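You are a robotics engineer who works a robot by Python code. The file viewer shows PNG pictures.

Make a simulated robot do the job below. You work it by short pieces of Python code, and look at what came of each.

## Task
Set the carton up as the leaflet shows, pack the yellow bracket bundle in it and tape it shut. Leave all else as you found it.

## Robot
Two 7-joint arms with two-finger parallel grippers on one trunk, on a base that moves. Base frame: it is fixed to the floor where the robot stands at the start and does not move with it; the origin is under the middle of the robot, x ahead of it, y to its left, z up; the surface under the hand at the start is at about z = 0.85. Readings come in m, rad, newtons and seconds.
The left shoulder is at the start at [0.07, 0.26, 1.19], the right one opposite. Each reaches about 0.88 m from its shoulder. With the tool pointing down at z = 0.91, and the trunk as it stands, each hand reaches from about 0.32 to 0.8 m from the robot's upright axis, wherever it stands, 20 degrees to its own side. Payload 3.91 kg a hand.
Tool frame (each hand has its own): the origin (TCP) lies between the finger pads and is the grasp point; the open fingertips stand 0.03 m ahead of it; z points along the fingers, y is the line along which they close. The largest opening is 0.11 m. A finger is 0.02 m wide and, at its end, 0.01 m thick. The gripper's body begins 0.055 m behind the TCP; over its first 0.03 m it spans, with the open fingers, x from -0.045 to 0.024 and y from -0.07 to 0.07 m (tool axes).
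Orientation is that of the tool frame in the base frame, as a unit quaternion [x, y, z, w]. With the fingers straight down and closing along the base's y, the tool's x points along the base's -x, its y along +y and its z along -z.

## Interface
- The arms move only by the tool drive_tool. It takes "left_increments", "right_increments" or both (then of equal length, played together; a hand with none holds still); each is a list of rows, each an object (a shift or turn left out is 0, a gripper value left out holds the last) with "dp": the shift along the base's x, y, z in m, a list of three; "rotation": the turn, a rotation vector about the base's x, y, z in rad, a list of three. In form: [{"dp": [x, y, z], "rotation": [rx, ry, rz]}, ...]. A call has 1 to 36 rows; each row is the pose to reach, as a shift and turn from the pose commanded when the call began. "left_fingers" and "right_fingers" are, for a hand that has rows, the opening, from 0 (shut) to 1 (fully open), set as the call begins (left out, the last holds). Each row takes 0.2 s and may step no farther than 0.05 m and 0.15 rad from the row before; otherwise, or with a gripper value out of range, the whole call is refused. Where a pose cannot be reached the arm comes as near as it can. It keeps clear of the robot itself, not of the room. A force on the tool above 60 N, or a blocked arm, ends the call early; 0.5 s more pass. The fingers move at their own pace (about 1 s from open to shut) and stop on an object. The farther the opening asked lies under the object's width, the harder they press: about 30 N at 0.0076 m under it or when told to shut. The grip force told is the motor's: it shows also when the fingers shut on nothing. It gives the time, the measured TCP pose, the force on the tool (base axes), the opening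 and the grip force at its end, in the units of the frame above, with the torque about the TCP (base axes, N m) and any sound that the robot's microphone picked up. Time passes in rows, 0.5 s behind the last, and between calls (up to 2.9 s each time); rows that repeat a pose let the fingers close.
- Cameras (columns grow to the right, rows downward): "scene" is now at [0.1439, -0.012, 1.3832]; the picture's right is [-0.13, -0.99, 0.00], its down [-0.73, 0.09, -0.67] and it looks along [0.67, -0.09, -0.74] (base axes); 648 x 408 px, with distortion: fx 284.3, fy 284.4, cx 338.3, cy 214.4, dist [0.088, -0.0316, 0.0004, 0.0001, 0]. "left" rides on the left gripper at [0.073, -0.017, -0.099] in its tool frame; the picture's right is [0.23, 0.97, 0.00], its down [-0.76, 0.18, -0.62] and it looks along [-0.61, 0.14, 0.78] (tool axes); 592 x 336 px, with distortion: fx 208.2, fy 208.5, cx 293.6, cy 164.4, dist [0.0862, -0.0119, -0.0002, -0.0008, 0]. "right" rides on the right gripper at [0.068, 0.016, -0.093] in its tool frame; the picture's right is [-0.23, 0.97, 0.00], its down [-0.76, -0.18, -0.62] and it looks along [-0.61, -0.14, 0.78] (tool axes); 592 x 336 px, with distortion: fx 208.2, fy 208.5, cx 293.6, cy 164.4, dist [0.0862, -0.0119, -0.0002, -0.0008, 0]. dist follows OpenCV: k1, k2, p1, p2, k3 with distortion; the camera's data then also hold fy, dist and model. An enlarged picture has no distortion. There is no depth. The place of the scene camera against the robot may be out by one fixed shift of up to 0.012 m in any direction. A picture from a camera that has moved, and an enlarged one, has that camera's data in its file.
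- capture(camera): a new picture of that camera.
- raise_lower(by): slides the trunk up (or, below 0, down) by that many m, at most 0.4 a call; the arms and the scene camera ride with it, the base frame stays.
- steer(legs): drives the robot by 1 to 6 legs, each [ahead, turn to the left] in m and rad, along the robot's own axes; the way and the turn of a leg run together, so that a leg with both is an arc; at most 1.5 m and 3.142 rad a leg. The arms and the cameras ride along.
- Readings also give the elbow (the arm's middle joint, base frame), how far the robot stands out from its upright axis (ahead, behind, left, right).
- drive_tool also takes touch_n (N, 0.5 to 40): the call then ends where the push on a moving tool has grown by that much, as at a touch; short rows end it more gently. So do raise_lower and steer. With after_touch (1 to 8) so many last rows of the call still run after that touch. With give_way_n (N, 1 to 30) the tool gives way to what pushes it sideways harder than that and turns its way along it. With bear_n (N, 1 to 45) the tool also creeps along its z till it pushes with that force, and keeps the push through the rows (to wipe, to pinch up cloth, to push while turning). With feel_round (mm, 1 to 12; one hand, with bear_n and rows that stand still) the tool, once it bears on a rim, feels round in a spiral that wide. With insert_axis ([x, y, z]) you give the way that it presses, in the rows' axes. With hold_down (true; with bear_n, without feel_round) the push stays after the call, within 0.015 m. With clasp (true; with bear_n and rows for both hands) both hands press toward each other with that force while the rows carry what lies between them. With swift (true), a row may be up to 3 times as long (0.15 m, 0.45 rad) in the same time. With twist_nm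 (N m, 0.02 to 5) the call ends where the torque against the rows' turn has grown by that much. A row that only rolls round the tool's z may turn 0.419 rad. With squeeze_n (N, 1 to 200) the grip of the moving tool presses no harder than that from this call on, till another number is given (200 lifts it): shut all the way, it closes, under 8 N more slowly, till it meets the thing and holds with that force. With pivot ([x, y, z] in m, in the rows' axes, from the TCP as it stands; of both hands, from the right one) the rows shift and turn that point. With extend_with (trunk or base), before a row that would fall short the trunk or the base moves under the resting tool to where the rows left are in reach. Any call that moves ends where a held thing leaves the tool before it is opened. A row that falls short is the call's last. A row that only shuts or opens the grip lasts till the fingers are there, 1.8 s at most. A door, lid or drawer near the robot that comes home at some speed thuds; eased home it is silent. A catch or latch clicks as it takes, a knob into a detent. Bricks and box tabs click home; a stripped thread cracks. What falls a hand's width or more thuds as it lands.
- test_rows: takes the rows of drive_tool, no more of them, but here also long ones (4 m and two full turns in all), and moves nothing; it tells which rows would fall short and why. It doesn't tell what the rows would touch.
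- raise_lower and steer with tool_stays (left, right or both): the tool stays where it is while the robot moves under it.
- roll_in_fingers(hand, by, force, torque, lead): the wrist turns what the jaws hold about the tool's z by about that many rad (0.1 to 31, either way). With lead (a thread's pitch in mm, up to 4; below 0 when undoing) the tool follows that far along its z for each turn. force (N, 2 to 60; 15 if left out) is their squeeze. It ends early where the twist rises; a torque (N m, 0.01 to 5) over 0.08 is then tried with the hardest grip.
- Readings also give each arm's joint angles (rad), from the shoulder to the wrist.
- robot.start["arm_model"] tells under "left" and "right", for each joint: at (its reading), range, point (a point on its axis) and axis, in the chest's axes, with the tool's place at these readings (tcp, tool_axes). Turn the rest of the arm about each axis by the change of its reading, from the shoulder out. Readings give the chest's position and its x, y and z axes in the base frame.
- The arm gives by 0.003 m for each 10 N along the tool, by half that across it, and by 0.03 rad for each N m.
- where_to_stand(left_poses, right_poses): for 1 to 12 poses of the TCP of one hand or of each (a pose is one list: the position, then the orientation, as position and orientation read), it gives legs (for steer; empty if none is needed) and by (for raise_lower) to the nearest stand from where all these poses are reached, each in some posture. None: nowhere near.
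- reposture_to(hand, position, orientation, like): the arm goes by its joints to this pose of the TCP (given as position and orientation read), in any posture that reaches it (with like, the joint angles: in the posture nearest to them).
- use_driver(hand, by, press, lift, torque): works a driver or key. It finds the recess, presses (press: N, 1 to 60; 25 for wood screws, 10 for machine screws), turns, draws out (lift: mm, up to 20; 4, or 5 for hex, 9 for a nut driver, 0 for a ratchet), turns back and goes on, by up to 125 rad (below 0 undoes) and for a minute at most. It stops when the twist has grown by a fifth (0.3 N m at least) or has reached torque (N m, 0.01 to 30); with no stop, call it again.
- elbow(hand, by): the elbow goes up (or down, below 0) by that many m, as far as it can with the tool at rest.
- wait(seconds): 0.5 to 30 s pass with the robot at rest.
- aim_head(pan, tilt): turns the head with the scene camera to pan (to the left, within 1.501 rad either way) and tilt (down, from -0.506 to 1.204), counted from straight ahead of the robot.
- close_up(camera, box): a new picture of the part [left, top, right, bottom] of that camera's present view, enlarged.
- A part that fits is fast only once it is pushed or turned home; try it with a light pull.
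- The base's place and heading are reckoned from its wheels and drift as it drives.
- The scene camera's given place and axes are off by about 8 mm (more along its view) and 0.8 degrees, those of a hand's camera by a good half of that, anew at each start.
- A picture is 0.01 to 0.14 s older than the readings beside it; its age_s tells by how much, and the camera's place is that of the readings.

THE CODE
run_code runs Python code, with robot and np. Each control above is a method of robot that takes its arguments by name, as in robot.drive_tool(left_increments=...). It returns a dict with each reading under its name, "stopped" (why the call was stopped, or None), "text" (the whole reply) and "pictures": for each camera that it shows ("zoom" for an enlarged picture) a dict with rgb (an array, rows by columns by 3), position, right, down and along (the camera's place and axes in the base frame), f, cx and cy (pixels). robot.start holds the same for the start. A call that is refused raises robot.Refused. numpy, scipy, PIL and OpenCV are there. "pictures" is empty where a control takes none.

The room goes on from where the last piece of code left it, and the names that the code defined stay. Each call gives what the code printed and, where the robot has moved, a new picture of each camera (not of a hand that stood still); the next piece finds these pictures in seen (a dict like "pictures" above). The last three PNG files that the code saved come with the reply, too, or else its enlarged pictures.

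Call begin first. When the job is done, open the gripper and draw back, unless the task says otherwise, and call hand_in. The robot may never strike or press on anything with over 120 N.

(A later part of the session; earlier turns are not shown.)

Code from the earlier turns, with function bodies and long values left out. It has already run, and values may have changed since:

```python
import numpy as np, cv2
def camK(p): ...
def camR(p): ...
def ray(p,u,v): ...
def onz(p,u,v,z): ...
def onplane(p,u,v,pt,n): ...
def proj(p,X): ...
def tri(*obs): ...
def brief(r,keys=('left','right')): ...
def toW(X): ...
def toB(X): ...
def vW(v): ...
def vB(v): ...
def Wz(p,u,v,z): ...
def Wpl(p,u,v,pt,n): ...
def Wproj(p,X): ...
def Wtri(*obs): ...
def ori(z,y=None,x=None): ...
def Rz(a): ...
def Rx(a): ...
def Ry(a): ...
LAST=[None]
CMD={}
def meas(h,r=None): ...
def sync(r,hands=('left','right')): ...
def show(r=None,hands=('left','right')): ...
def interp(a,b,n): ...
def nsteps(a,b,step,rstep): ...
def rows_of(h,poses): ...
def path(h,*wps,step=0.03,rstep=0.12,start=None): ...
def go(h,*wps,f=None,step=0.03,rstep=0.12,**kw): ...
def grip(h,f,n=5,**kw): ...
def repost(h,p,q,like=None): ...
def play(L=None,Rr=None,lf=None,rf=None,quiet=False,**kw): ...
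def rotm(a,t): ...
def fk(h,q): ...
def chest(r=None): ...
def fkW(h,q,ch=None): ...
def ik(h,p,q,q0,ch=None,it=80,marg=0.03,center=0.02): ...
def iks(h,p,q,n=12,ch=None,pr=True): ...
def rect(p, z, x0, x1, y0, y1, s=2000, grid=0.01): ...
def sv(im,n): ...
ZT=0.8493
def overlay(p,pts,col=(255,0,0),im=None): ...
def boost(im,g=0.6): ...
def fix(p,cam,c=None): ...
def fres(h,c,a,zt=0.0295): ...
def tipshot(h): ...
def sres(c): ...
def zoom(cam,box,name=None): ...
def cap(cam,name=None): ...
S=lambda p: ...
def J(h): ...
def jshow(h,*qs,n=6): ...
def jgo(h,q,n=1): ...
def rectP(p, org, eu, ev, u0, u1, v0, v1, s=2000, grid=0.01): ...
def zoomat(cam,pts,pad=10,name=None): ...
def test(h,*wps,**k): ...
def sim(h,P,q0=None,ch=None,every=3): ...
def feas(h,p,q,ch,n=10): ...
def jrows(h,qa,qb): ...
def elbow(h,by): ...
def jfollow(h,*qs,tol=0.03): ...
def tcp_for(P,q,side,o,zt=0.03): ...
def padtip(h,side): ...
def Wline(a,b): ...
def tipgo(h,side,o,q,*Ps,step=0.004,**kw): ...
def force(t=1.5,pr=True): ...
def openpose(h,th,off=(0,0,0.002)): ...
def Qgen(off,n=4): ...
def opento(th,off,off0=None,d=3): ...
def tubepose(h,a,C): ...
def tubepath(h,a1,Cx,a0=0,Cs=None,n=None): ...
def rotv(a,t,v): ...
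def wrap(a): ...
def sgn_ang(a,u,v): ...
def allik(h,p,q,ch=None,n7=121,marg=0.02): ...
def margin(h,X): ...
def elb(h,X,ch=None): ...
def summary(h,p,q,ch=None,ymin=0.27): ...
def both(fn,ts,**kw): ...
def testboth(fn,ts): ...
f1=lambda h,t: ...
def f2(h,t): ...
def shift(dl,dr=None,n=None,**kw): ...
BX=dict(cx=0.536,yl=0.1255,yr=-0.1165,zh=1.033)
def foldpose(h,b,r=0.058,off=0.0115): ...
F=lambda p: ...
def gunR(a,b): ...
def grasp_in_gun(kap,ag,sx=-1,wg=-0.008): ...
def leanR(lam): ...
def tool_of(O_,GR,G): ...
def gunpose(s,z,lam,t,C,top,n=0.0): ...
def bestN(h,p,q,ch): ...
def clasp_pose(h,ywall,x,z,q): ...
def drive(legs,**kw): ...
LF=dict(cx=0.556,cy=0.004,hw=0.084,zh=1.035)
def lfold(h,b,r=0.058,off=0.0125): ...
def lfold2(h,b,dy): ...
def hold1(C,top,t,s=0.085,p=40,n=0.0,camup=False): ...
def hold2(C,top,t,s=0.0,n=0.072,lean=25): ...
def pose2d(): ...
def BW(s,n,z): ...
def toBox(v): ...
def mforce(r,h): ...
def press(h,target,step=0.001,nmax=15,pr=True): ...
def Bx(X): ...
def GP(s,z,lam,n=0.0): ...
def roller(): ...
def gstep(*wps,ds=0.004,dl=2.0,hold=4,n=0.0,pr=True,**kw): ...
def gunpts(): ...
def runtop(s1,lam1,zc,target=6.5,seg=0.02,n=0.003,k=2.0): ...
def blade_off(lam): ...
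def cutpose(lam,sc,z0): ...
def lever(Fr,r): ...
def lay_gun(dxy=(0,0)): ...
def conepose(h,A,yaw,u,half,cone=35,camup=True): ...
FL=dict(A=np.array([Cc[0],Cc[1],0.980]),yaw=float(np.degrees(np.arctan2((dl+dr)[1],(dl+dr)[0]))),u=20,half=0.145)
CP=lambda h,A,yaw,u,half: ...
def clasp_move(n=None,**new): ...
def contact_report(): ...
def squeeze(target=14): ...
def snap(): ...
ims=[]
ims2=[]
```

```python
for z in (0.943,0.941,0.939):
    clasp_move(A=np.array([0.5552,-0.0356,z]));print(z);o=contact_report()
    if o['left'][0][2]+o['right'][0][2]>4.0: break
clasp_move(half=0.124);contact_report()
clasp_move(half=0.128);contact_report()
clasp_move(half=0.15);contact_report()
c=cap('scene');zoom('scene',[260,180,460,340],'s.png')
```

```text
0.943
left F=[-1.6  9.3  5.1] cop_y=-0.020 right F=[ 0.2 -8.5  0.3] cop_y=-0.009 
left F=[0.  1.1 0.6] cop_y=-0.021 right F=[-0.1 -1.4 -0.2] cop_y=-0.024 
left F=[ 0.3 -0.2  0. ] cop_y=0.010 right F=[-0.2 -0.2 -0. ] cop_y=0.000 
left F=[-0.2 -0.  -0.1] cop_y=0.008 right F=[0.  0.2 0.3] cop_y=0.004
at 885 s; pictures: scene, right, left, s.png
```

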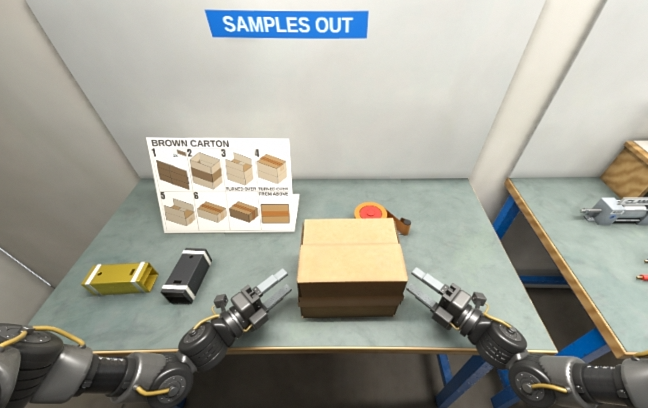

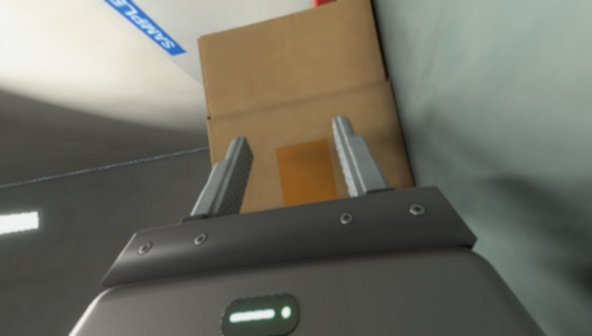

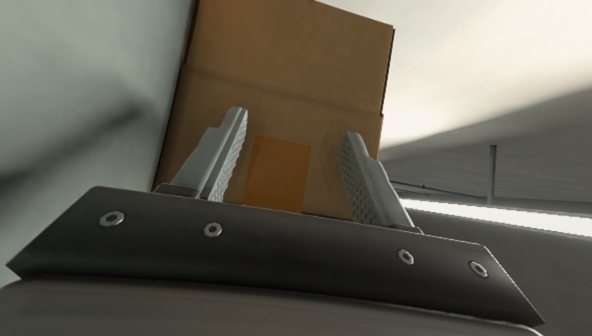

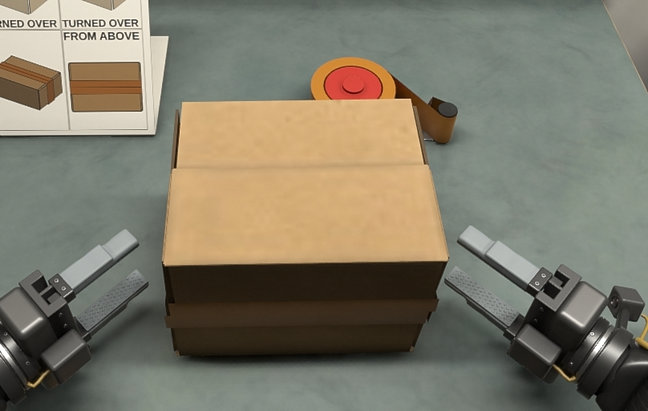

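```python
z=zoom('scene',[260,180,460,340])
a=rect(z,1.021,0.44,0.76,-0.22,0.14,s=2000);sv(a,'a.png')
ims=[]
for h,s in (('left',1),('right',-1)):
    c=cap(h)
    yy=-0.0356+s*0.1235
    ims.append(boost(rectP(c,np.array([0,yy,0]),np.array([1.,0,0]),np.array([0,0,1.]),0.46,0.74,0.83,1.05,s=2000)))
sv(np.vstack(ims),'b.png')
```

```text
at 885 s; pictures: a.png, b.png
```

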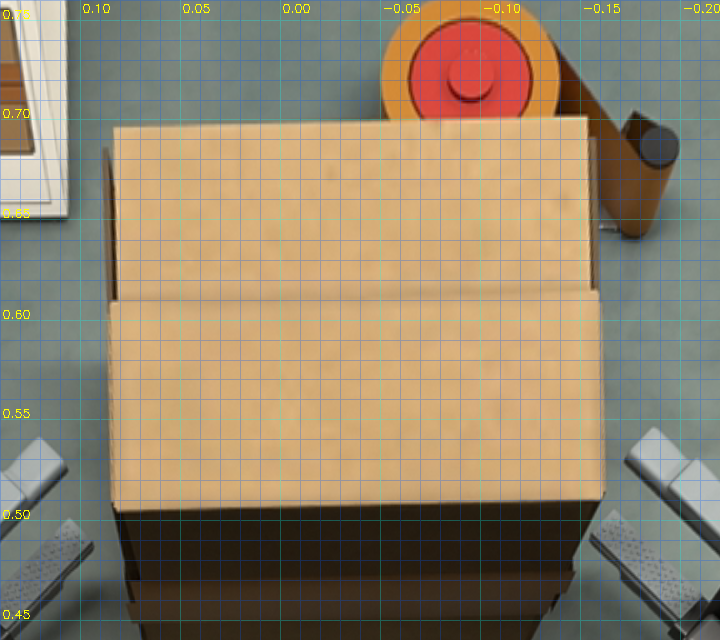

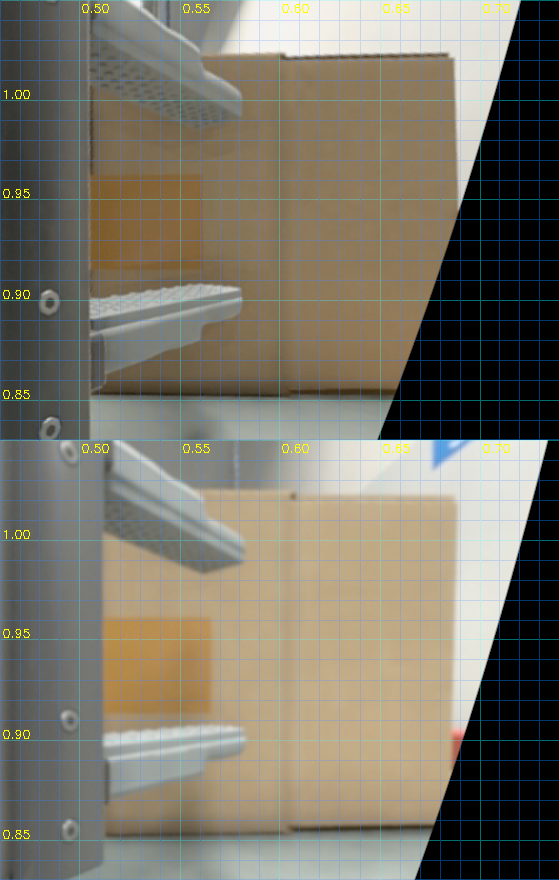

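```python
old=dict(FL);new=dict(A=np.array([0.572,-0.0362,0.962]),yaw=1.1,u=106,half=0.14)
def f(h,t): return CP(h,*[old[k]+(new[k]-old[k])*t for k in ('A','yaw','u','half')])
print(testboth(f,np.linspace(0,1,15)[1:]))
for h in ('left','right'):
    for u in (100,106,112):
        print(h,u,summary(h,*CP(h,new['A'],1.1,u,0.121)))
c=zoom('scene',[60,220,240,330],'a.png')
sv(rect(c,0.91,0.48,0.76,0.22,0.64,s=2000),'b.png')
```

```text
every row is in reach
True
left 100  N: ez[-0.22,-0.04] best m=0.80 ez=-0.12 j=[ 1.2  0.6 -1.8  1.4 -0.7  0.4  0.9]
left 106  N: ez[-0.21,-0.05] best m=0.76 ez=-0.11 j=[ 1.3  0.5 -1.8  1.3 -0.7  0.6  1. ]
left 112  N: ez[-0.18,-0.05] best m=0.70 ez=-0.12 j=[ 1.3  0.5 -1.8  1.2 -0.8  0.7  1. ]
right 100  N: ez[-0.19,-0.04] best m=0.73 ez=-0.11 j=[ 1.3  0.6 -1.8  1.3 -0.7  0.6  0.8]
right 106  N: ez[-0.17,-0.05] best m=0.71 ez=-0.10 j=[ 1.3  0.5 -1.9  1.2 -0.8  0.7  0.8]
right 112  N: ez[-0.15,-0.06] best m=0.64 ez=-0.10 j=[ 1.3  0.5 -1.9  1.  -0.8  0.8  0.8]
at 885 s; pictures: scene, a.png, b.png
```

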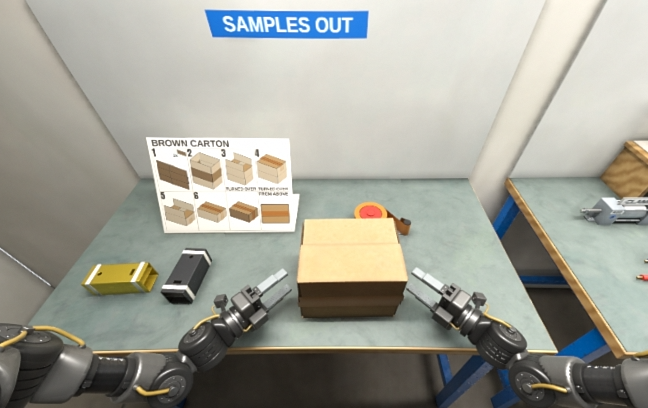

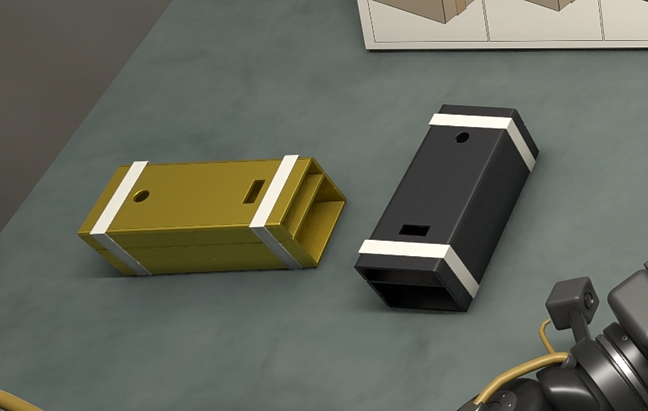

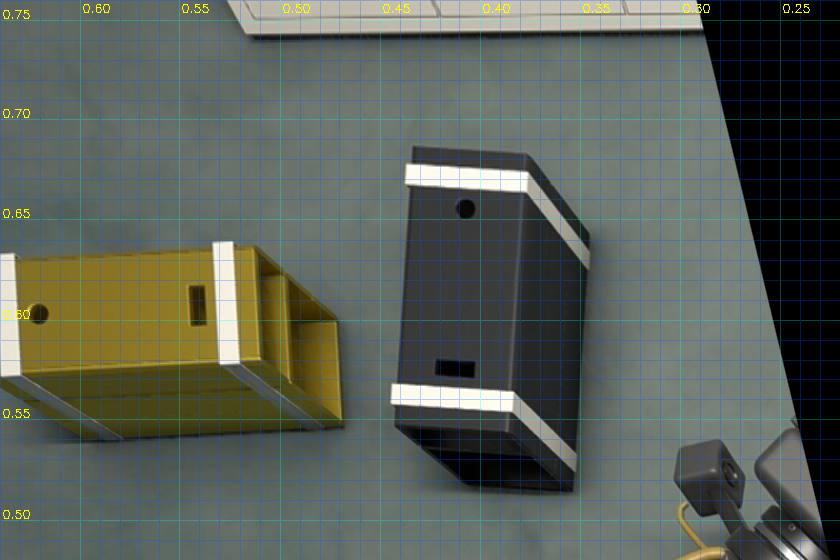

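```python
r=clasp_move(A=np.array([0.565,-0.0362,0.962]),half=0.15,u=30)
r=clasp_move(A=np.array([0.572,-0.0362,0.962]),yaw=1.1,u=106,half=0.145)
r=play(L=[CMD['left']]*4,Rr=[CMD['right']]*4,lf=0.42,rf=0.42)
clasp_move(half=0.132);contact_report()
ims=[]
for h,s in (('left',1),('right',-1)):
    c=cap(h)
    yy=-0.0362+s*0.1235
    ims.append(boost(rectP(c,np.array([0,yy,0]),np.array([1.,0,0]),np.array([0,0,1.]),0.46,0.74,0.83,1.05,s=2000)))
sv(np.vstack(ims),'b.png')
```

```text
t=895.4 stopped=None
left: p=[0.5733 0.1365 0.9755] z=[-0.18 -0.71 -0.68] y=[ 0.96  0.02 -0.28] F=[-0.3 -0.2 -0.4] T=[0.02 0.01 0.01] open=0.0461 gf=0.1
    j=[1.344, 0.543, -2.012, 1.306, -0.485, 0.63, 1.094] el=[0.428 0.424 1.302]
right: p=[ 0.5791 -0.2078  0.9739] z=[-0.21  0.7  -0.68] y=[-0.96 -0.02  0.28] F=[0.7 0.8 0.1] T=[ 0.04 -0.02  0.04] open=0.046 gf=0.1
    j=[1.339, 0.565, -2.0, 1.173, -0.611, 0.775, 0.913] el=[ 0.422 -0.447  1.301]
left F=[ 0.2 -0.1  0. ] cop_y=0.000 right F=[-0.1  0.1  0.1] cop_y=0.005
at 898 s; pictures: scene, right, left, b.png
```

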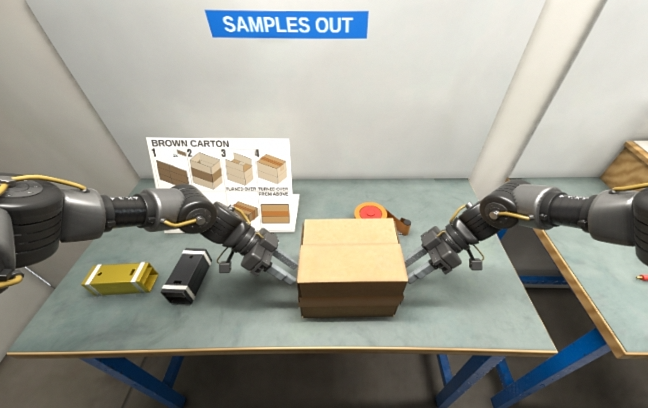

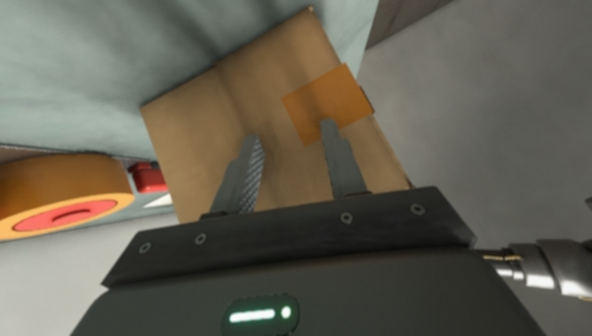

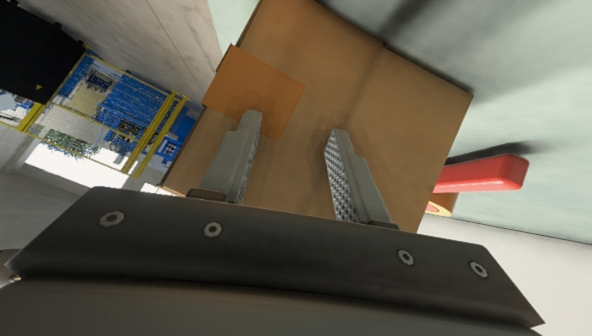

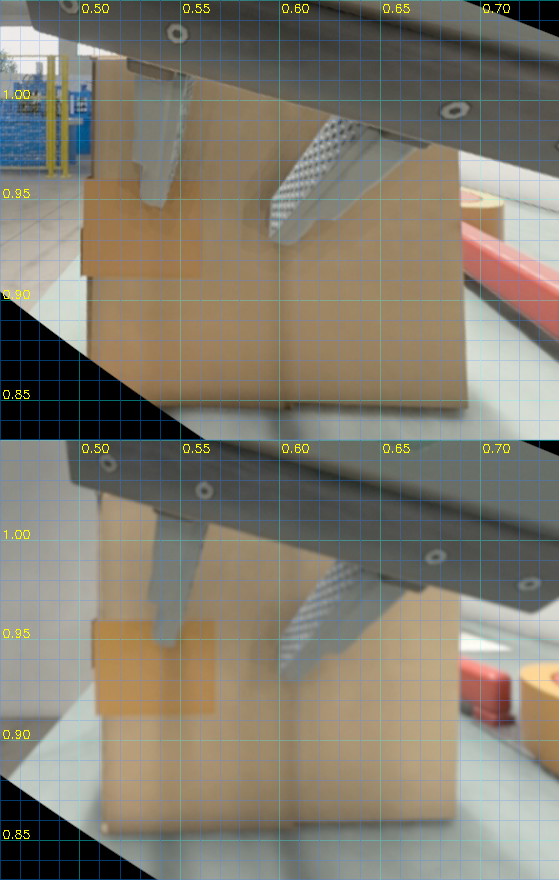

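```python
clasp_move(A=np.array([0.569,-0.0362,0.963]),half=0.127)
squeeze(7)
clasp_move(A=np.array([0.569,-0.0362,0.985]));contact_report()
ims=[];snap();zoom('scene',[240,160,480,340],'s.png')
```

```text
left F=[-0.1 -0.1  0.1] cop_y=-0.001 right F=[-0.2 -0.3 -0. ] cop_y=0.001 
left F=[ 0.1 -0.1 -0.1] cop_y=0.001 right F=[ 0.   0.2 -0.4] cop_y=0.001 
left F=[0.  1.1 0.4] cop_y=0.011 right F=[ 0.2 -1.5  0. ] cop_y=0.041 
left F=[-0.1  4.5 -0.4] cop_y=-0.010 right F=[-0.  -4.5 -0.2] cop_y=0.030 
left F=[ 0.   6.8 -0.7] cop_y=-0.015 right F=[ 0.  -6.7 -0.2] cop_y=0.020 
left F=[-0.1  8.3  0.4] cop_y=-0.018 right F=[ 0.2 -7.7 -0.2] cop_y=0.020 
half 0.121
left F=[ 0.1  8.7 -0.6] cop_y=-0.011 right F=[ 0.1 -8.9 -0.6] cop_y=0.014
at 910 s; pictures: scene, right, left, s.png
```

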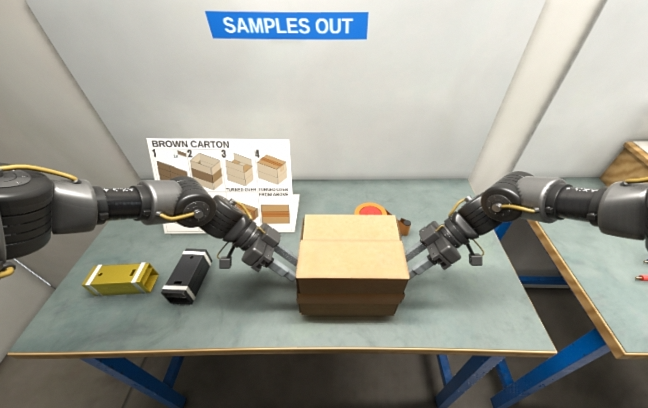

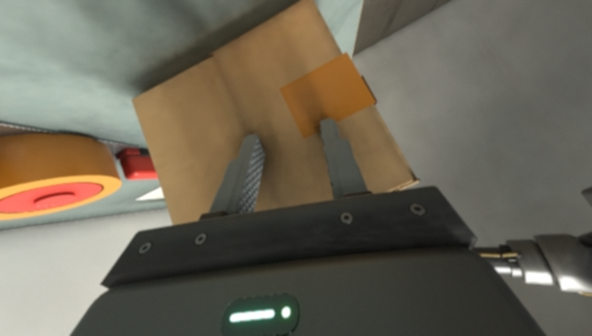

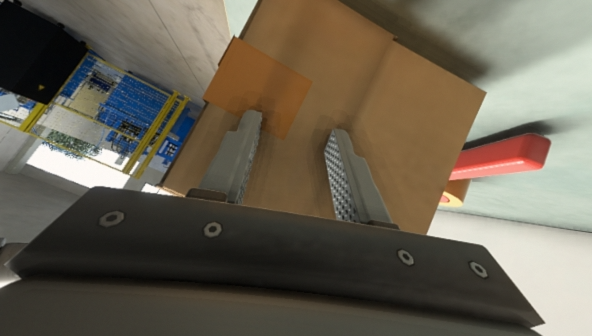

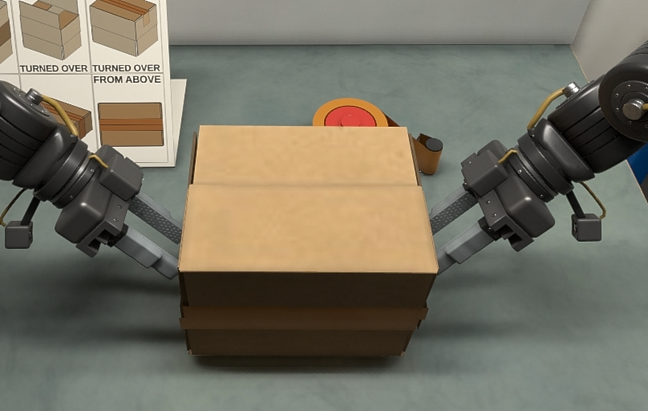

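```python
ims=[];snap()
for th in (15,30,45,60):
    t=np.radians(th);z=0.8493+0.067*np.sin(t)+0.114*np.cos(t)+0.014
    r=clasp_move(A=np.array([0.569-0.032*th/90,-0.0362+0.03*th/90,z]),u=106-th)
    print(th,round(z,3),r['bad']);o=contact_report();snap()
    fq=(o['left'][0][1]-o['right'][0][1])/2
    if r['bad'] or fq<3: break
    if fq<6.5: clasp_move(half=FL['half']-0.0007)
    if fq>11: clasp_move(half=FL['half']+0.0007)
while len(ims)<6: ims.append(ims[-1]*0)
sv(np.vstack([np.hstack(ims[:3]),np.hstack(ims[3:6])]),'a.png')
```

```text
15 0.991 False
left F=[-0.2  8.5 -0.8] cop_y=-0.008 right F=[-0.  -8.4 -0.8] cop_y=0.009 
30 0.996 False
left F=[-0.5  8.3 -0.4] cop_y=-0.011 right F=[ 0.2 -8.3 -0.6] cop_y=0.012 
45 0.991 False
left F=[-0.5  7.2 -0.3] cop_y=-0.015 right F=[ 0.7 -7.6 -0.6] cop_y=0.006 
60 0.978 False
left F=[-0.3  8.  -0.7] cop_y=-0.013 right F=[ 0.3 -7.7 -0.4] cop_y=0.001
at 920 s; pictures: scene, right, left, a.png
```

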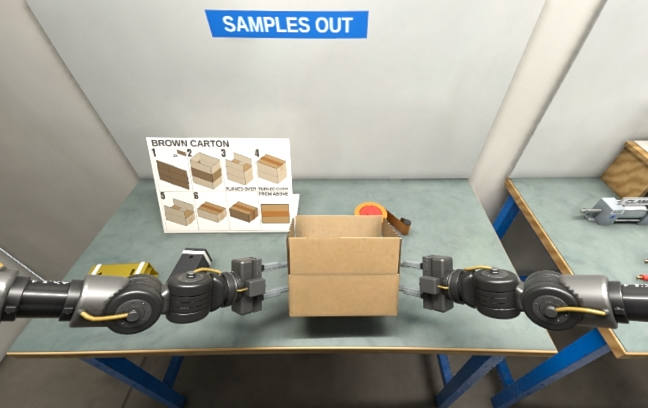

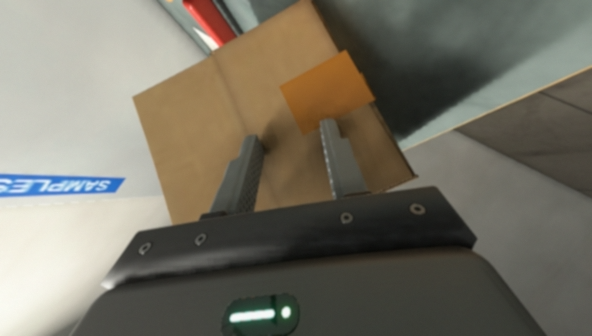

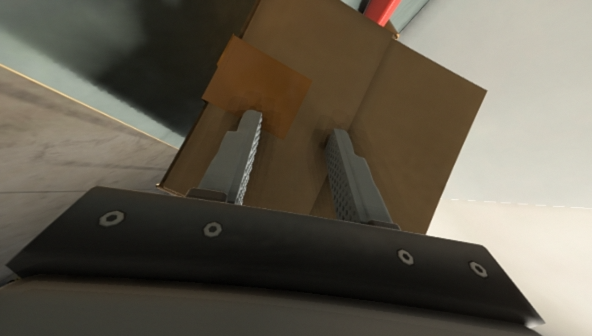

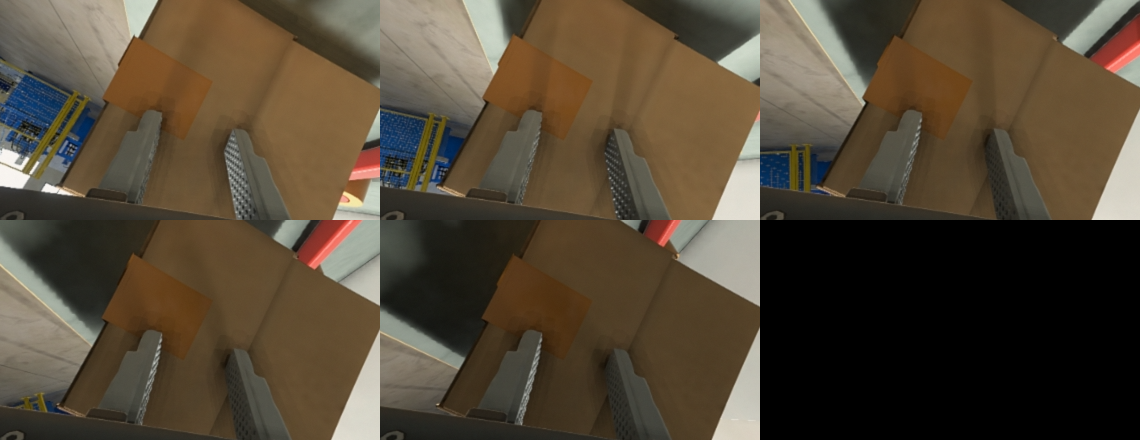

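```python
for th in (75,90):
    t=np.radians(th);z=0.8493+0.067*np.sin(t)+0.114*np.cos(t)+0.014
    r=clasp_move(A=np.array([0.569-0.032*th/90,-0.0362+0.03*th/90,z]),u=106-th)
    print(th,round(z,3),r['bad']);o=contact_report()
    fq=(o['left'][0][1]-o['right'][0][1])/2
    if r['bad'] or fq<3: break
    if fq<6.5: clasp_move(half=FL['half']-0.0007)
    if fq>11: clasp_move(half=FL['half']+0.0007)
show()
ims=[]
for h,s in (('left',1),('right',-1)):
    c=cap(h)
    yy=-0.0062+s*0.1235
    ims.append(boost(rectP(c,np.array([0,yy,0]),np.array([1.,0,0]),np.array([0,0,1.]),0.44,0.72,0.83,1.07,s=2000)))
sv(np.hstack(ims),'b.png');zoom('scene',[200,190,500,370],'s.png')
```

```text
75 0.958 False
left F=[-0.4  7.  -1. ] cop_y=-0.001 right F=[ 0.2 -7.1 -0.4] cop_y=-0.006 
90 0.93 False
left F=[-0.4  7.8 -1.2] cop_y=-0.010 right F=[ 0.2 -7.4  0.1] cop_y=-0.010 
t=924.6 stopped=None
left: p=[0.52   0.1458 0.9337] z=[ 0.69 -0.69 -0.2 ] y=[0.28 0.   0.96] F=[-0.5  8.1 -0.7] T=[0.14 0.06 0.06] open=0.0461 gf=0.3
    j=[0.777, 0.714, -2.033, 1.618, 0.831, -0.058, -0.408] el=[0.307 0.479 1.168]
right: p=[ 0.5277 -0.1574  0.9335] z=[ 0.67  0.72 -0.19] y=[-0.28 -0.   -0.96] F=[ 1.1 -7.1 -0.6] T=[ 0.04  0.   -0.13] open=0.046 gf=0.0
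    j=[0.742, 0.714, -1.929, 1.583, 0.728, 0.014, -0.421] el=[ 0.297 -0.495  1.161]
at 925 s; pictures: scene, right, left, b.png, s.png
```

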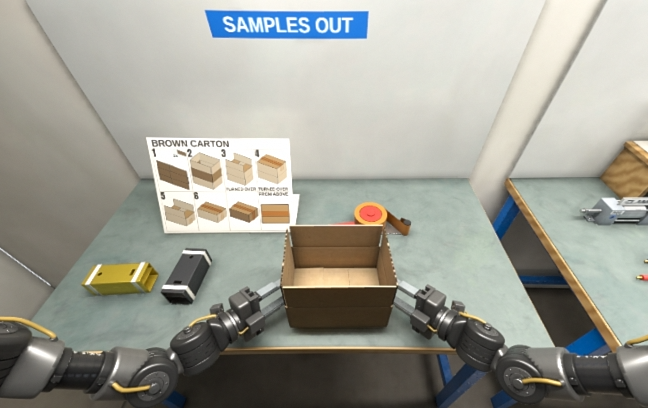

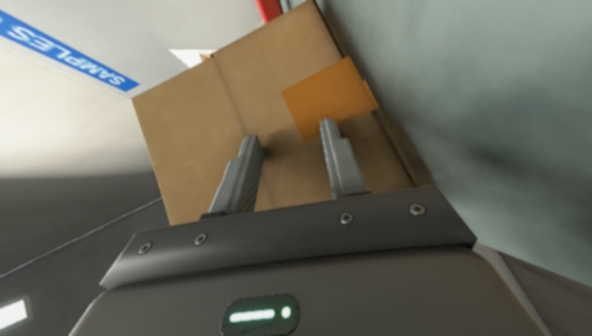

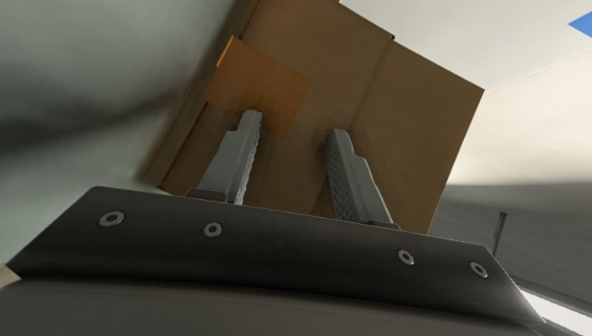

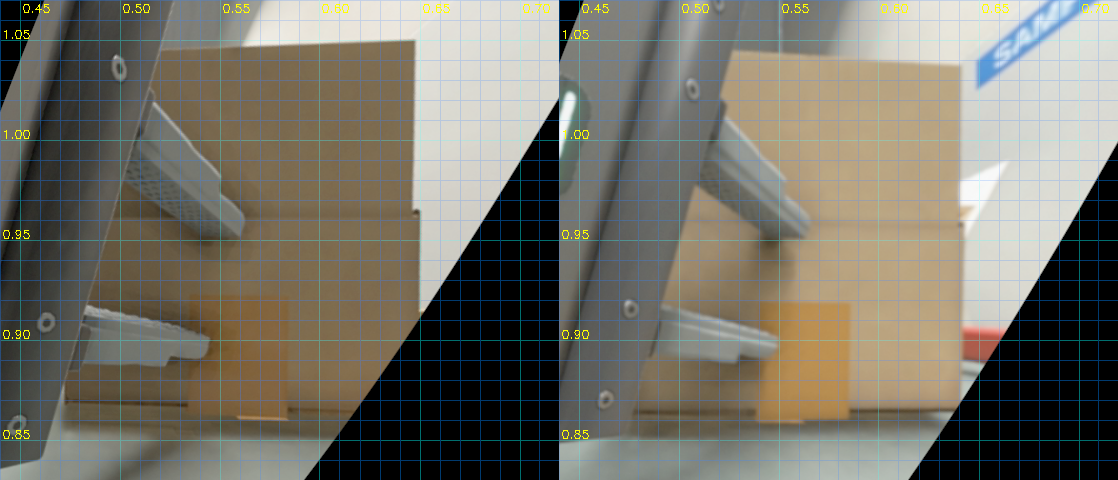

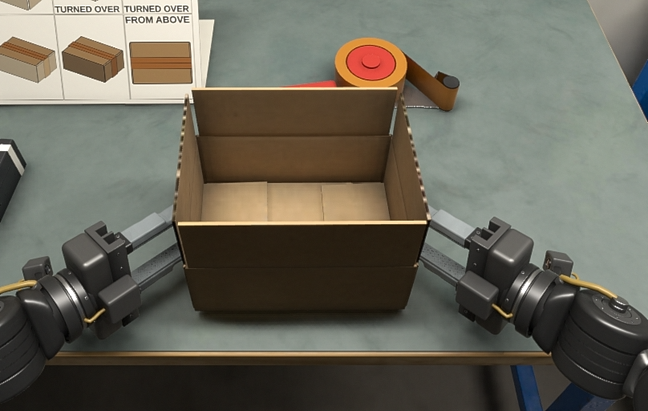

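```python
A0=FL['A'].copy()
for z in (0.923,0.920,0.918,0.916,0.914,0.912):
    clasp_move(A=np.array([A0[0],A0[1],z]));print(z);o=contact_report()
    if o['left'][0][2]+o['right'][0][2]>0.6: break
clasp_move(half=0.124);contact_report()
clasp_move(half=0.128);contact_report()
clasp_move(half=0.15,A=FL['A']+[0,0,0.004]);contact_report()
ims=[]
for h,s in (('left',1),('right',-1)):
    c=cap(h)
    yy=-0.0062+s*0.1235
    ims.append(boost(rectP(c,np.array([0,yy,0]),np.array([1.,0,0]),np.array([0,0,1.]),0.44,0.72,0.83,1.07,s=2000)))
sv(np.hstack(ims),'b.png');zoom('scene',[200,190,500,370],'s.png')
```

```text
0.923
left F=[-0.3  8.  -1. ] cop_y=-0.012 right F=[ 0.4 -7.8 -0.1] cop_y=-0.005 
0.92
left F=[ 0.1  7.6 -0.8] cop_y=-0.003 right F=[ 0.1 -7.1 -0.3] cop_y=-0.002 
0.918
left F=[0.2 6.7 0.1] cop_y=0.001 right F=[ 0.3 -7.  -0.4] cop_y=0.007 
0.916
left F=[-0.1  8.5  1. ] cop_y=0.011 right F=[ 0.6 -7.7  0.4] cop_y=0.014 
left F=[-0.5  3.   1.5] cop_y=0.023 right F=[ 0.3 -2.8  0.1] cop_y=0.022 
left F=[ 0.1 -0.  -0. ] cop_y=-0.001 right F=[0.  0.2 0.1] cop_y=0.001 
left F=[ 0.2 -0.2 -0.3] cop_y=-0.005 right F=[-0.2 -0.1 -0.1] cop_y=0.003
at 938 s; pictures: scene, right, left, b.png, s.png
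```

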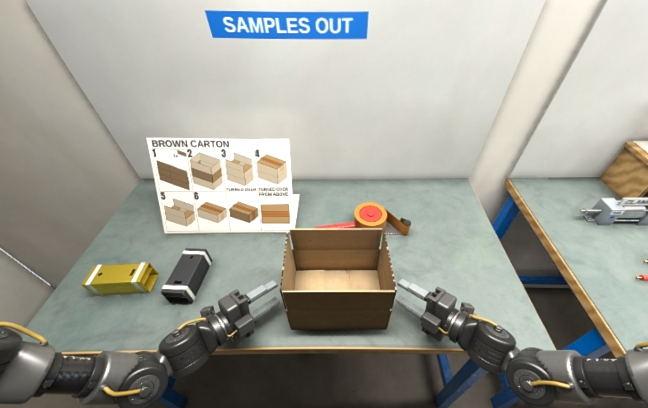

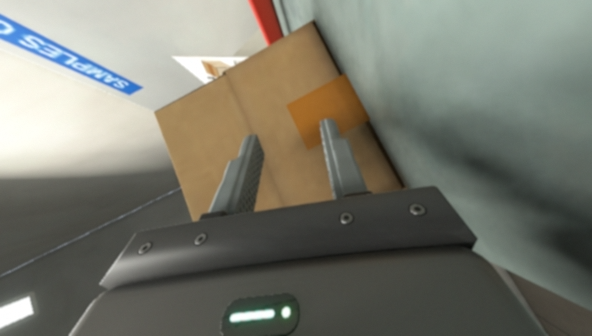

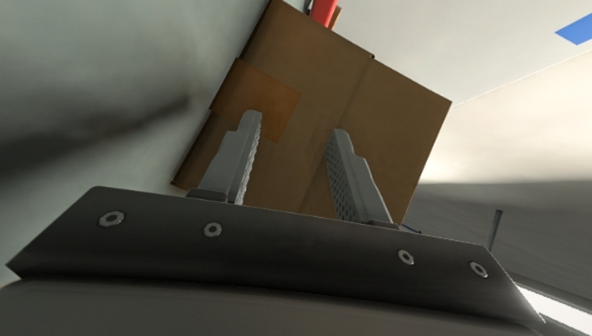

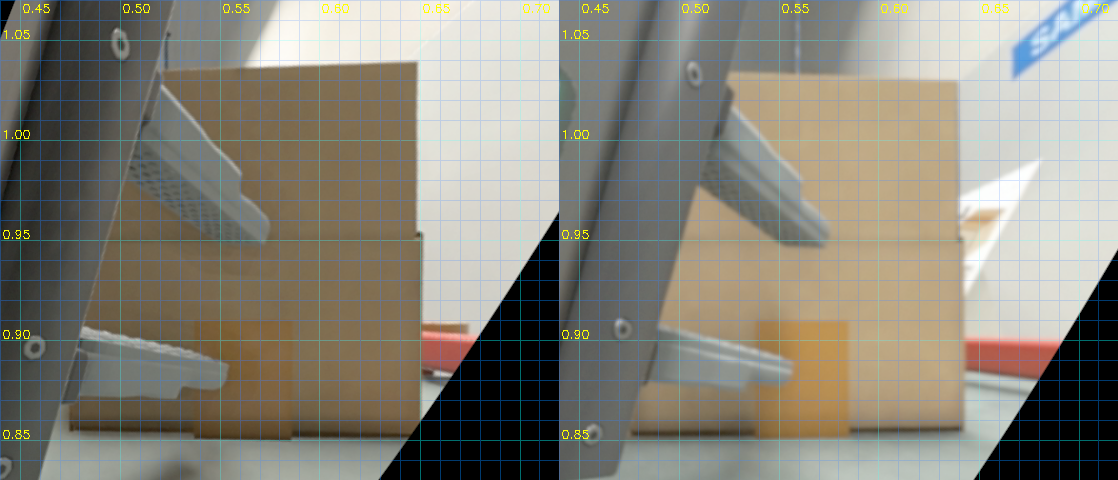

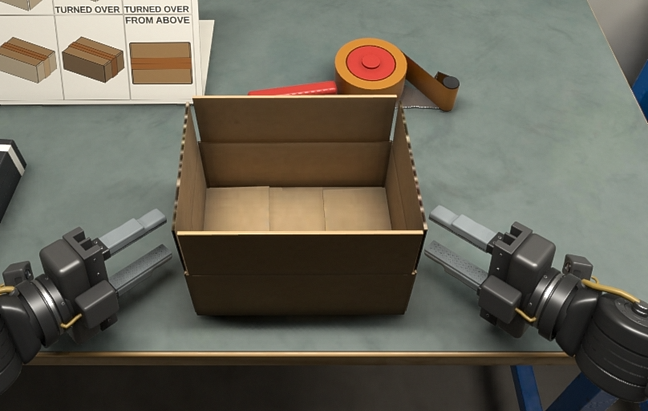

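```python
r=clasp_move(A=np.array([0.53,-0.006,0.99]),half=0.19,u=45)
r=clasp_move(A=np.array([0.53,-0.006,1.08]),half=0.23,u=80);show()
qA=ori([0,0,-1],x=[0,1,0]);qB=ori([0,0,-1],x=[0,-1,0])
for nm,q in (('A',qA),('B',qB)):
    for p in ([0.605,0.58,0.895],[0.605,0.58,1.1],[0.561,0.0,1.12],[0.561,0.0,0.9]):
        print(nm,p,summary('left',np.array(p),q))
c=zoom('scene',[250,200,430,350],'s.png')
sv(rect(c,1.035,0.44,0.70,-0.16,0.16,s=2500),'a.png')
```

```text
t=944.6 stopped=None
left: p=[0.5237 0.2517 1.0952] z=[ 0.14 -0.7  -0.7 ] y=[0.98 0.02 0.17] F=[0.1 0.3 0.6] T=[ 0.01  0.01 -0.04] open=0.0459 gf=0.1
    j=[1.595, 1.063, -2.044, 1.913, -0.45, 0.283, 0.826] el=[0.311 0.567 1.388]
right: p=[ 0.5332 -0.262   1.0935] z=[ 0.12  0.71 -0.69] y=[-0.98 -0.01 -0.18] F=[-0.5 -0.3 -0.1] T=[-0.   -0.03 -0.03] open=0.046 gf=0.1
    j=[1.531, 1.025, -1.939, 1.85, -0.515, 0.325, 0.782] el=[ 0.32  -0.579  1.376]
A [0.605, 0.58, 0.895]  N: ez[-0.24,-0.13] best m=0.57 ez=-0.24 j=[ 0.7  0.4  0.4  0.6 -0.  -1.4 -2.1]
A [0.605, 0.58, 1.1]  N: ez[-0.00,0.08] best m=0.36 ez=0.04 j=[1.7 0.3 2.2 0.9 1.1 0.5 1.8]
A [0.561, 0.0, 1.12]  N: ez[0.02,0.15] best m=0.35 ez=0.08 j=[ 1.8 -0.1 -2.1  1.5 -1.1  0.3  1.5]
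A [0.561, 0.0, 0.9]  N: ez[-0.27,-0.06] best m=0.29 ez=-0.13 j=[ 1.2 -0.1 -1.9  0.9 -1.1 -0.1  1.1] F: ez[-0.31,-0.28] best m=0.17 ez=-0.28 j=[ 0.6 -0.2 -0.3  0.9 -1.2 -1.6  0. ]
B [0.605, 0.58, 0.895]  N: ez[-0.24,-0.14] best m=0.57 ez=-0.24 j=[ 0.7  0.4  0.4  0.6  0.  -1.4  1. ]
B [0.605, 0.58, 1.1]  N: ez[0.00,0.08] best m=0.36 ez=0.05 j=[ 1.8  0.3  2.2  1.   1.1  0.5 -1.4]
B [0.561, 0.0, 1.12]  N: ez[0.03,0.15] best m=0.34 ez=0.09 j=[ 1.8 -0.1 -2.1  1.5 -1.1  0.3 -1.6]
B [0.561, 0.0, 0.9]  N: ez[-0.26,-0.06] best m=0.29 ez=-0.13 j=[ 1.2 -0.1 -1.9  1.  -1.1 -0.1 -2. ] F: ez[-0.31,-0.28] best m=0.16 ez=-0.31 j=[ 0.5 -0.2 -0.5  1.2  0.  -1.7  2. ]
at 945 s; pictures: scene, right, left, s.png, a.png
```

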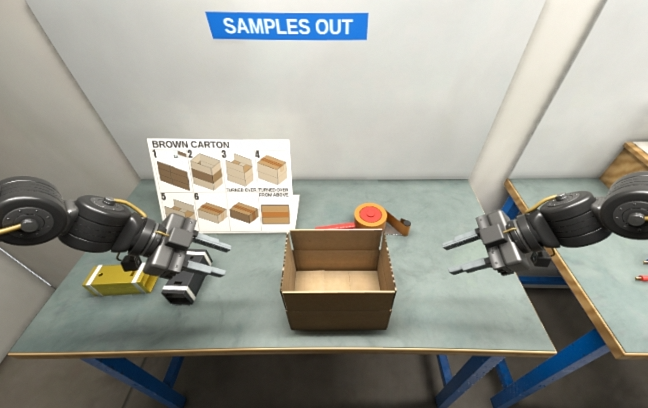

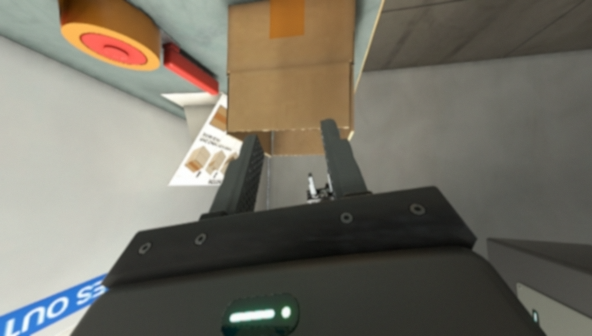

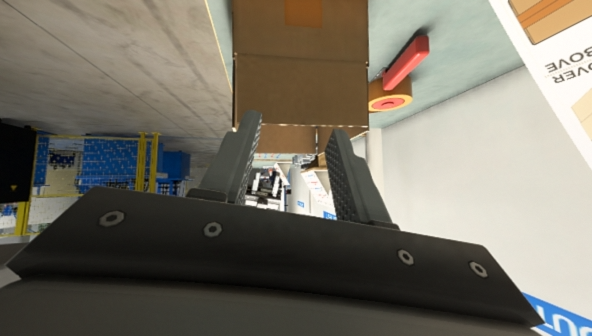

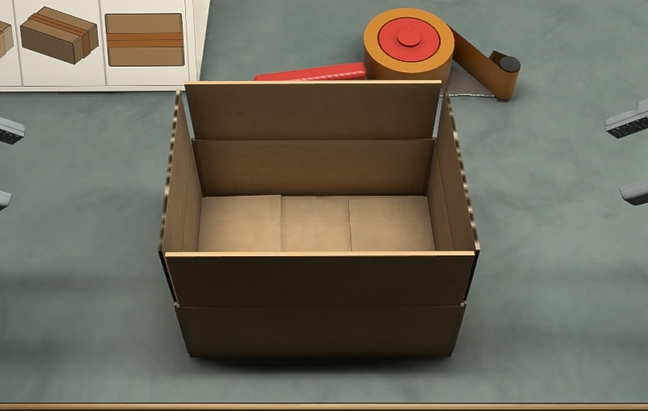

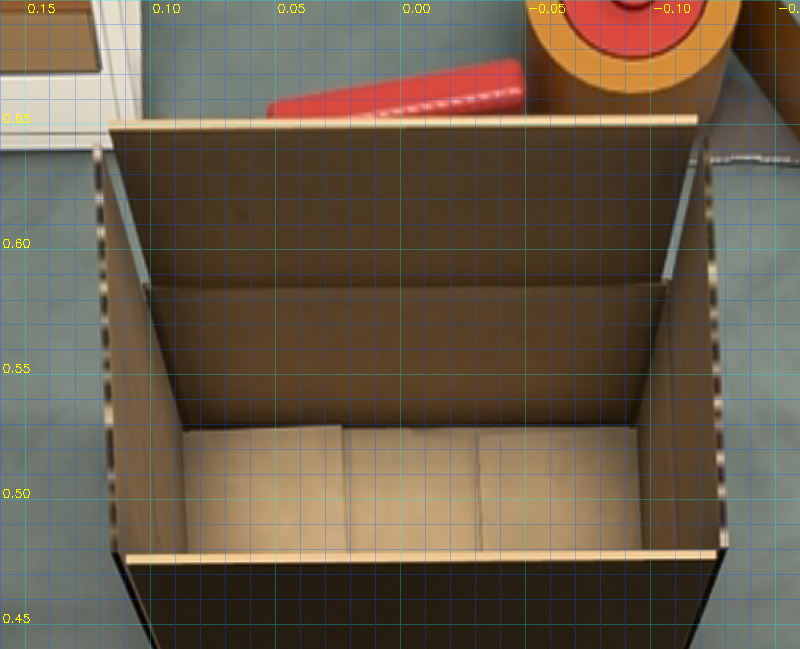

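```python
print(LAST[0]['text'][-900:])
r=test('left',([0.55,0.40,1.09],qA),([0.60,0.55,1.05],qA),([0.605,0.58,0.895],qA))
print([k for k in LAST[0].keys()])
```

```text
]
left_opening: 0.0459
left_gripper_force: 0.1
left_joint angles: [1.595, 1.063, -2.044, 1.913, -0.45, 0.283, 0.826]
left_elbow: [0.3248, -0.0133, 1.3877]
right_position: [0.2839, -0.8706, 1.0935]
right_orientation: [-0.574, 0.72, 0.162, 0.356]
right_contact_force: [-0.6, -0.1, -0.1]
right_ft_torque: [-0.01, -0.03, -0.03]
right_opening: 0.046
right_gripper_force: 0.1
right_joint angles: [1.531, 1.025, -1.939, 1.85, -0.515, 0.325, 0.782]
right_elbow: [-0.0161, -1.1072, 1.3765]
left joints allow a turn about the tool's z of: [3.84, -2.094]
right joints allow a turn about the tool's z of: [2.269, -3.84]
trunk travel left (down, up): [-0.903, 0.037]
robot x, y, heading: [-0.1151, -0.4746, -0.319]
stands out: [0.556, 0.284, 0.656, 0.646]
chest position: [-0.117, -0.4745, 1.395]
chest axes: [[0.9506, -0.3103, -0.0001], [0.3103, 0.9506, 0.0], [0.0001, -0.0001, 1.0]]
head pan, tilt: [0.0, 0.799]
7 rows: every row is in reach
['stopped', 'text', 'time', 'left_position', 'left_orientation', 'left_contact_force', 'left_ft_torque', 'left_opening', 'left_gripper_force', 'left_joint angles', 'left_elbow', 'right_position', 'right_orientation', 'right_contact_force', 'right_ft_torque', 'right_opening', 'right_gripper_force', 'right_joint angles', 'right_elbow', "left joints allow a turn about the tool's z of", "right joints allow a turn about the tool's z of", 'trunk travel left (down, up)', 'robot x, y, heading', 'stands out', 'chest position', 'chest axes', 'head pan, tilt', 'pictures', 'bad']
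at 945 s; pictures: scene
```

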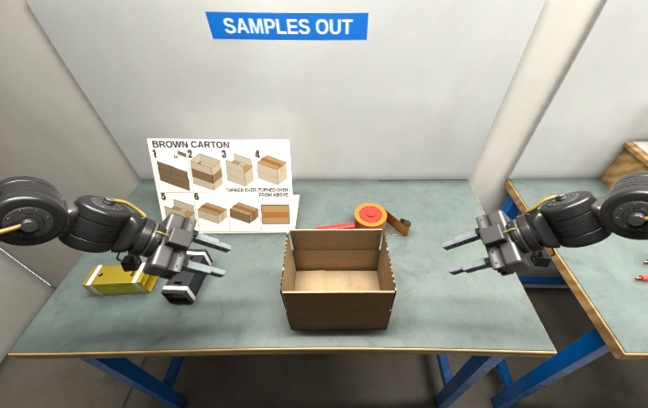

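```python
r=robot.aim_head(pan=0.85,tilt=0.75);force(1,False);cap('scene','s.png')
```

```text
at 947 s; pictures: scene, s.png
```

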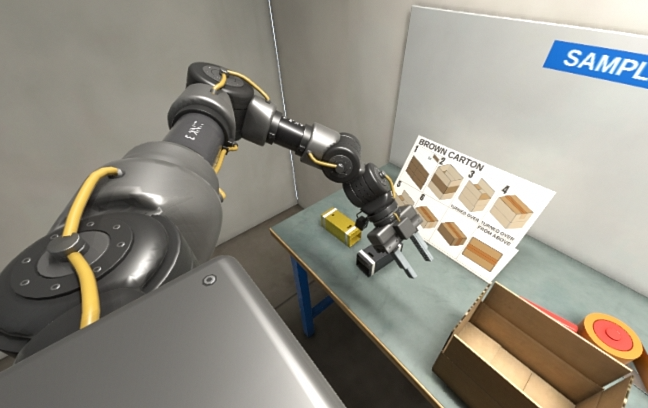

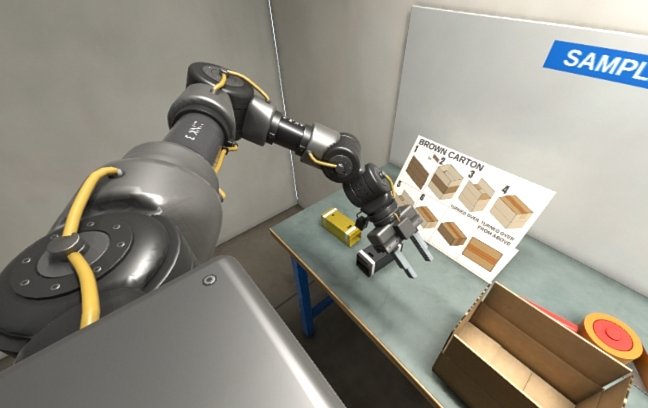

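```python
r=robot.aim_head(pan=0.0,tilt=0.799);LAST[0]=r
r=go('left',([0.55,0.40,1.08],qA),([0.60,0.56,1.02],qA),f=0.85,step=0.025)
force(1)
c=cap('left');sv(rect(c,0.91,0.50,0.72,0.46,0.72,s=3000),'a.png')
zoom('scene',[135,130,310,240],'s.png')
```

```text
t=952.2 stopped=None
left: p=[0.5996 0.5589 1.0198] z=[ 0.   -0.01 -1.  ] y=[ 1. -0.  0.] F=[-0.3  0.1 -0.3] T=[ 0.    0.   -0.02] open=0.0931 gf=0.1
    j=[1.573, 0.819, -2.171, 0.929, -1.068, 0.347, 0.202] el=[0.38  0.51  1.378]
left F=[-0.12  0.02  0.22] T=[ 0.019  0.006 -0.02 ] o=0.0931 | right F=[ 0.11 -0.23  0.21] T=[-0.003  0.01  -0.02 ] o=0.046
at 953 s; pictures: scene, left, a.png, s.png
```

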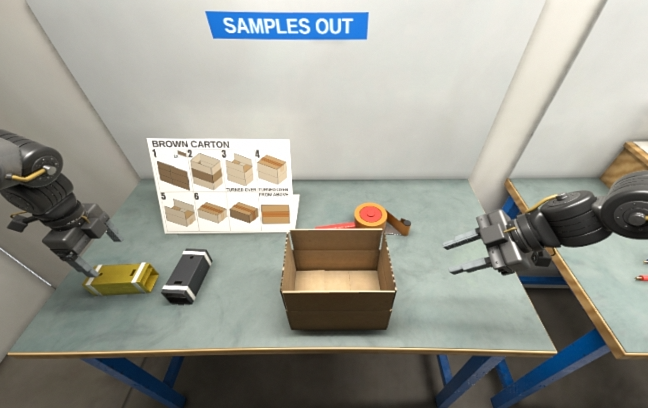

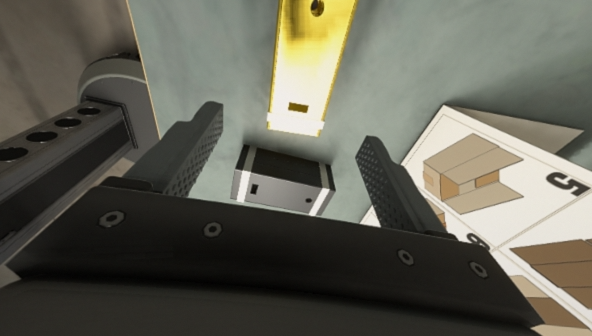

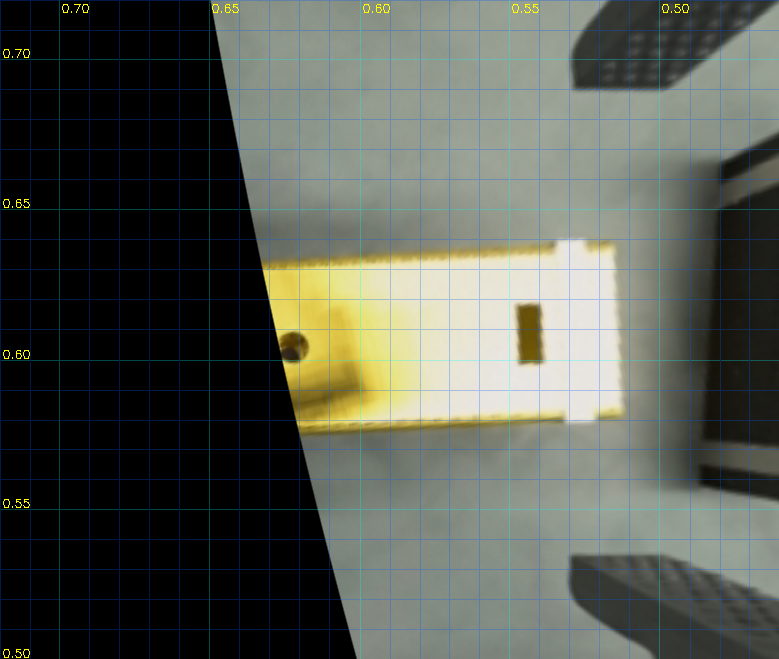

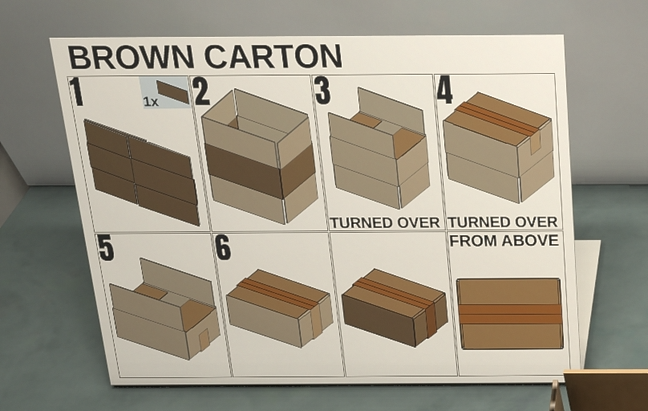

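```python
qY=Rz(3.2)*qA
r=go('left',([0.606,0.584,0.96],qY),step=0.015,quiet=True)
r=go('left',[0.606,0.584,0.894],step=0.008,touch_n=6)
force(1)
cap('left','l.png');zoom('scene',[40,190,240,330],'s.png')
```

```text
t=957.6 stopped=None
left: p=[0.6066 0.5822 0.8944] z=[ 0.01 -0.01 -1.  ] y=[1.   0.06 0.01] F=[-0.1 -0.6 -0.3] T=[ 0.03 -0.02  0.01] open=0.0931 gf=0.1
    j=[1.18, 0.543, -2.464, 0.276, -0.656, 0.813, 0.384] el=[0.402 0.43  1.24 ]
left F=[ 0.07 -0.28  0.36] T=[ 0.013 -0.006 -0.01 ] o=0.0931 | right F=[-0.01 -0.11 -0.05] T=[ 0.01   0.035 -0.01 ] o=0.046
at 959 s; pictures: scene, left, l.png, s.png
```

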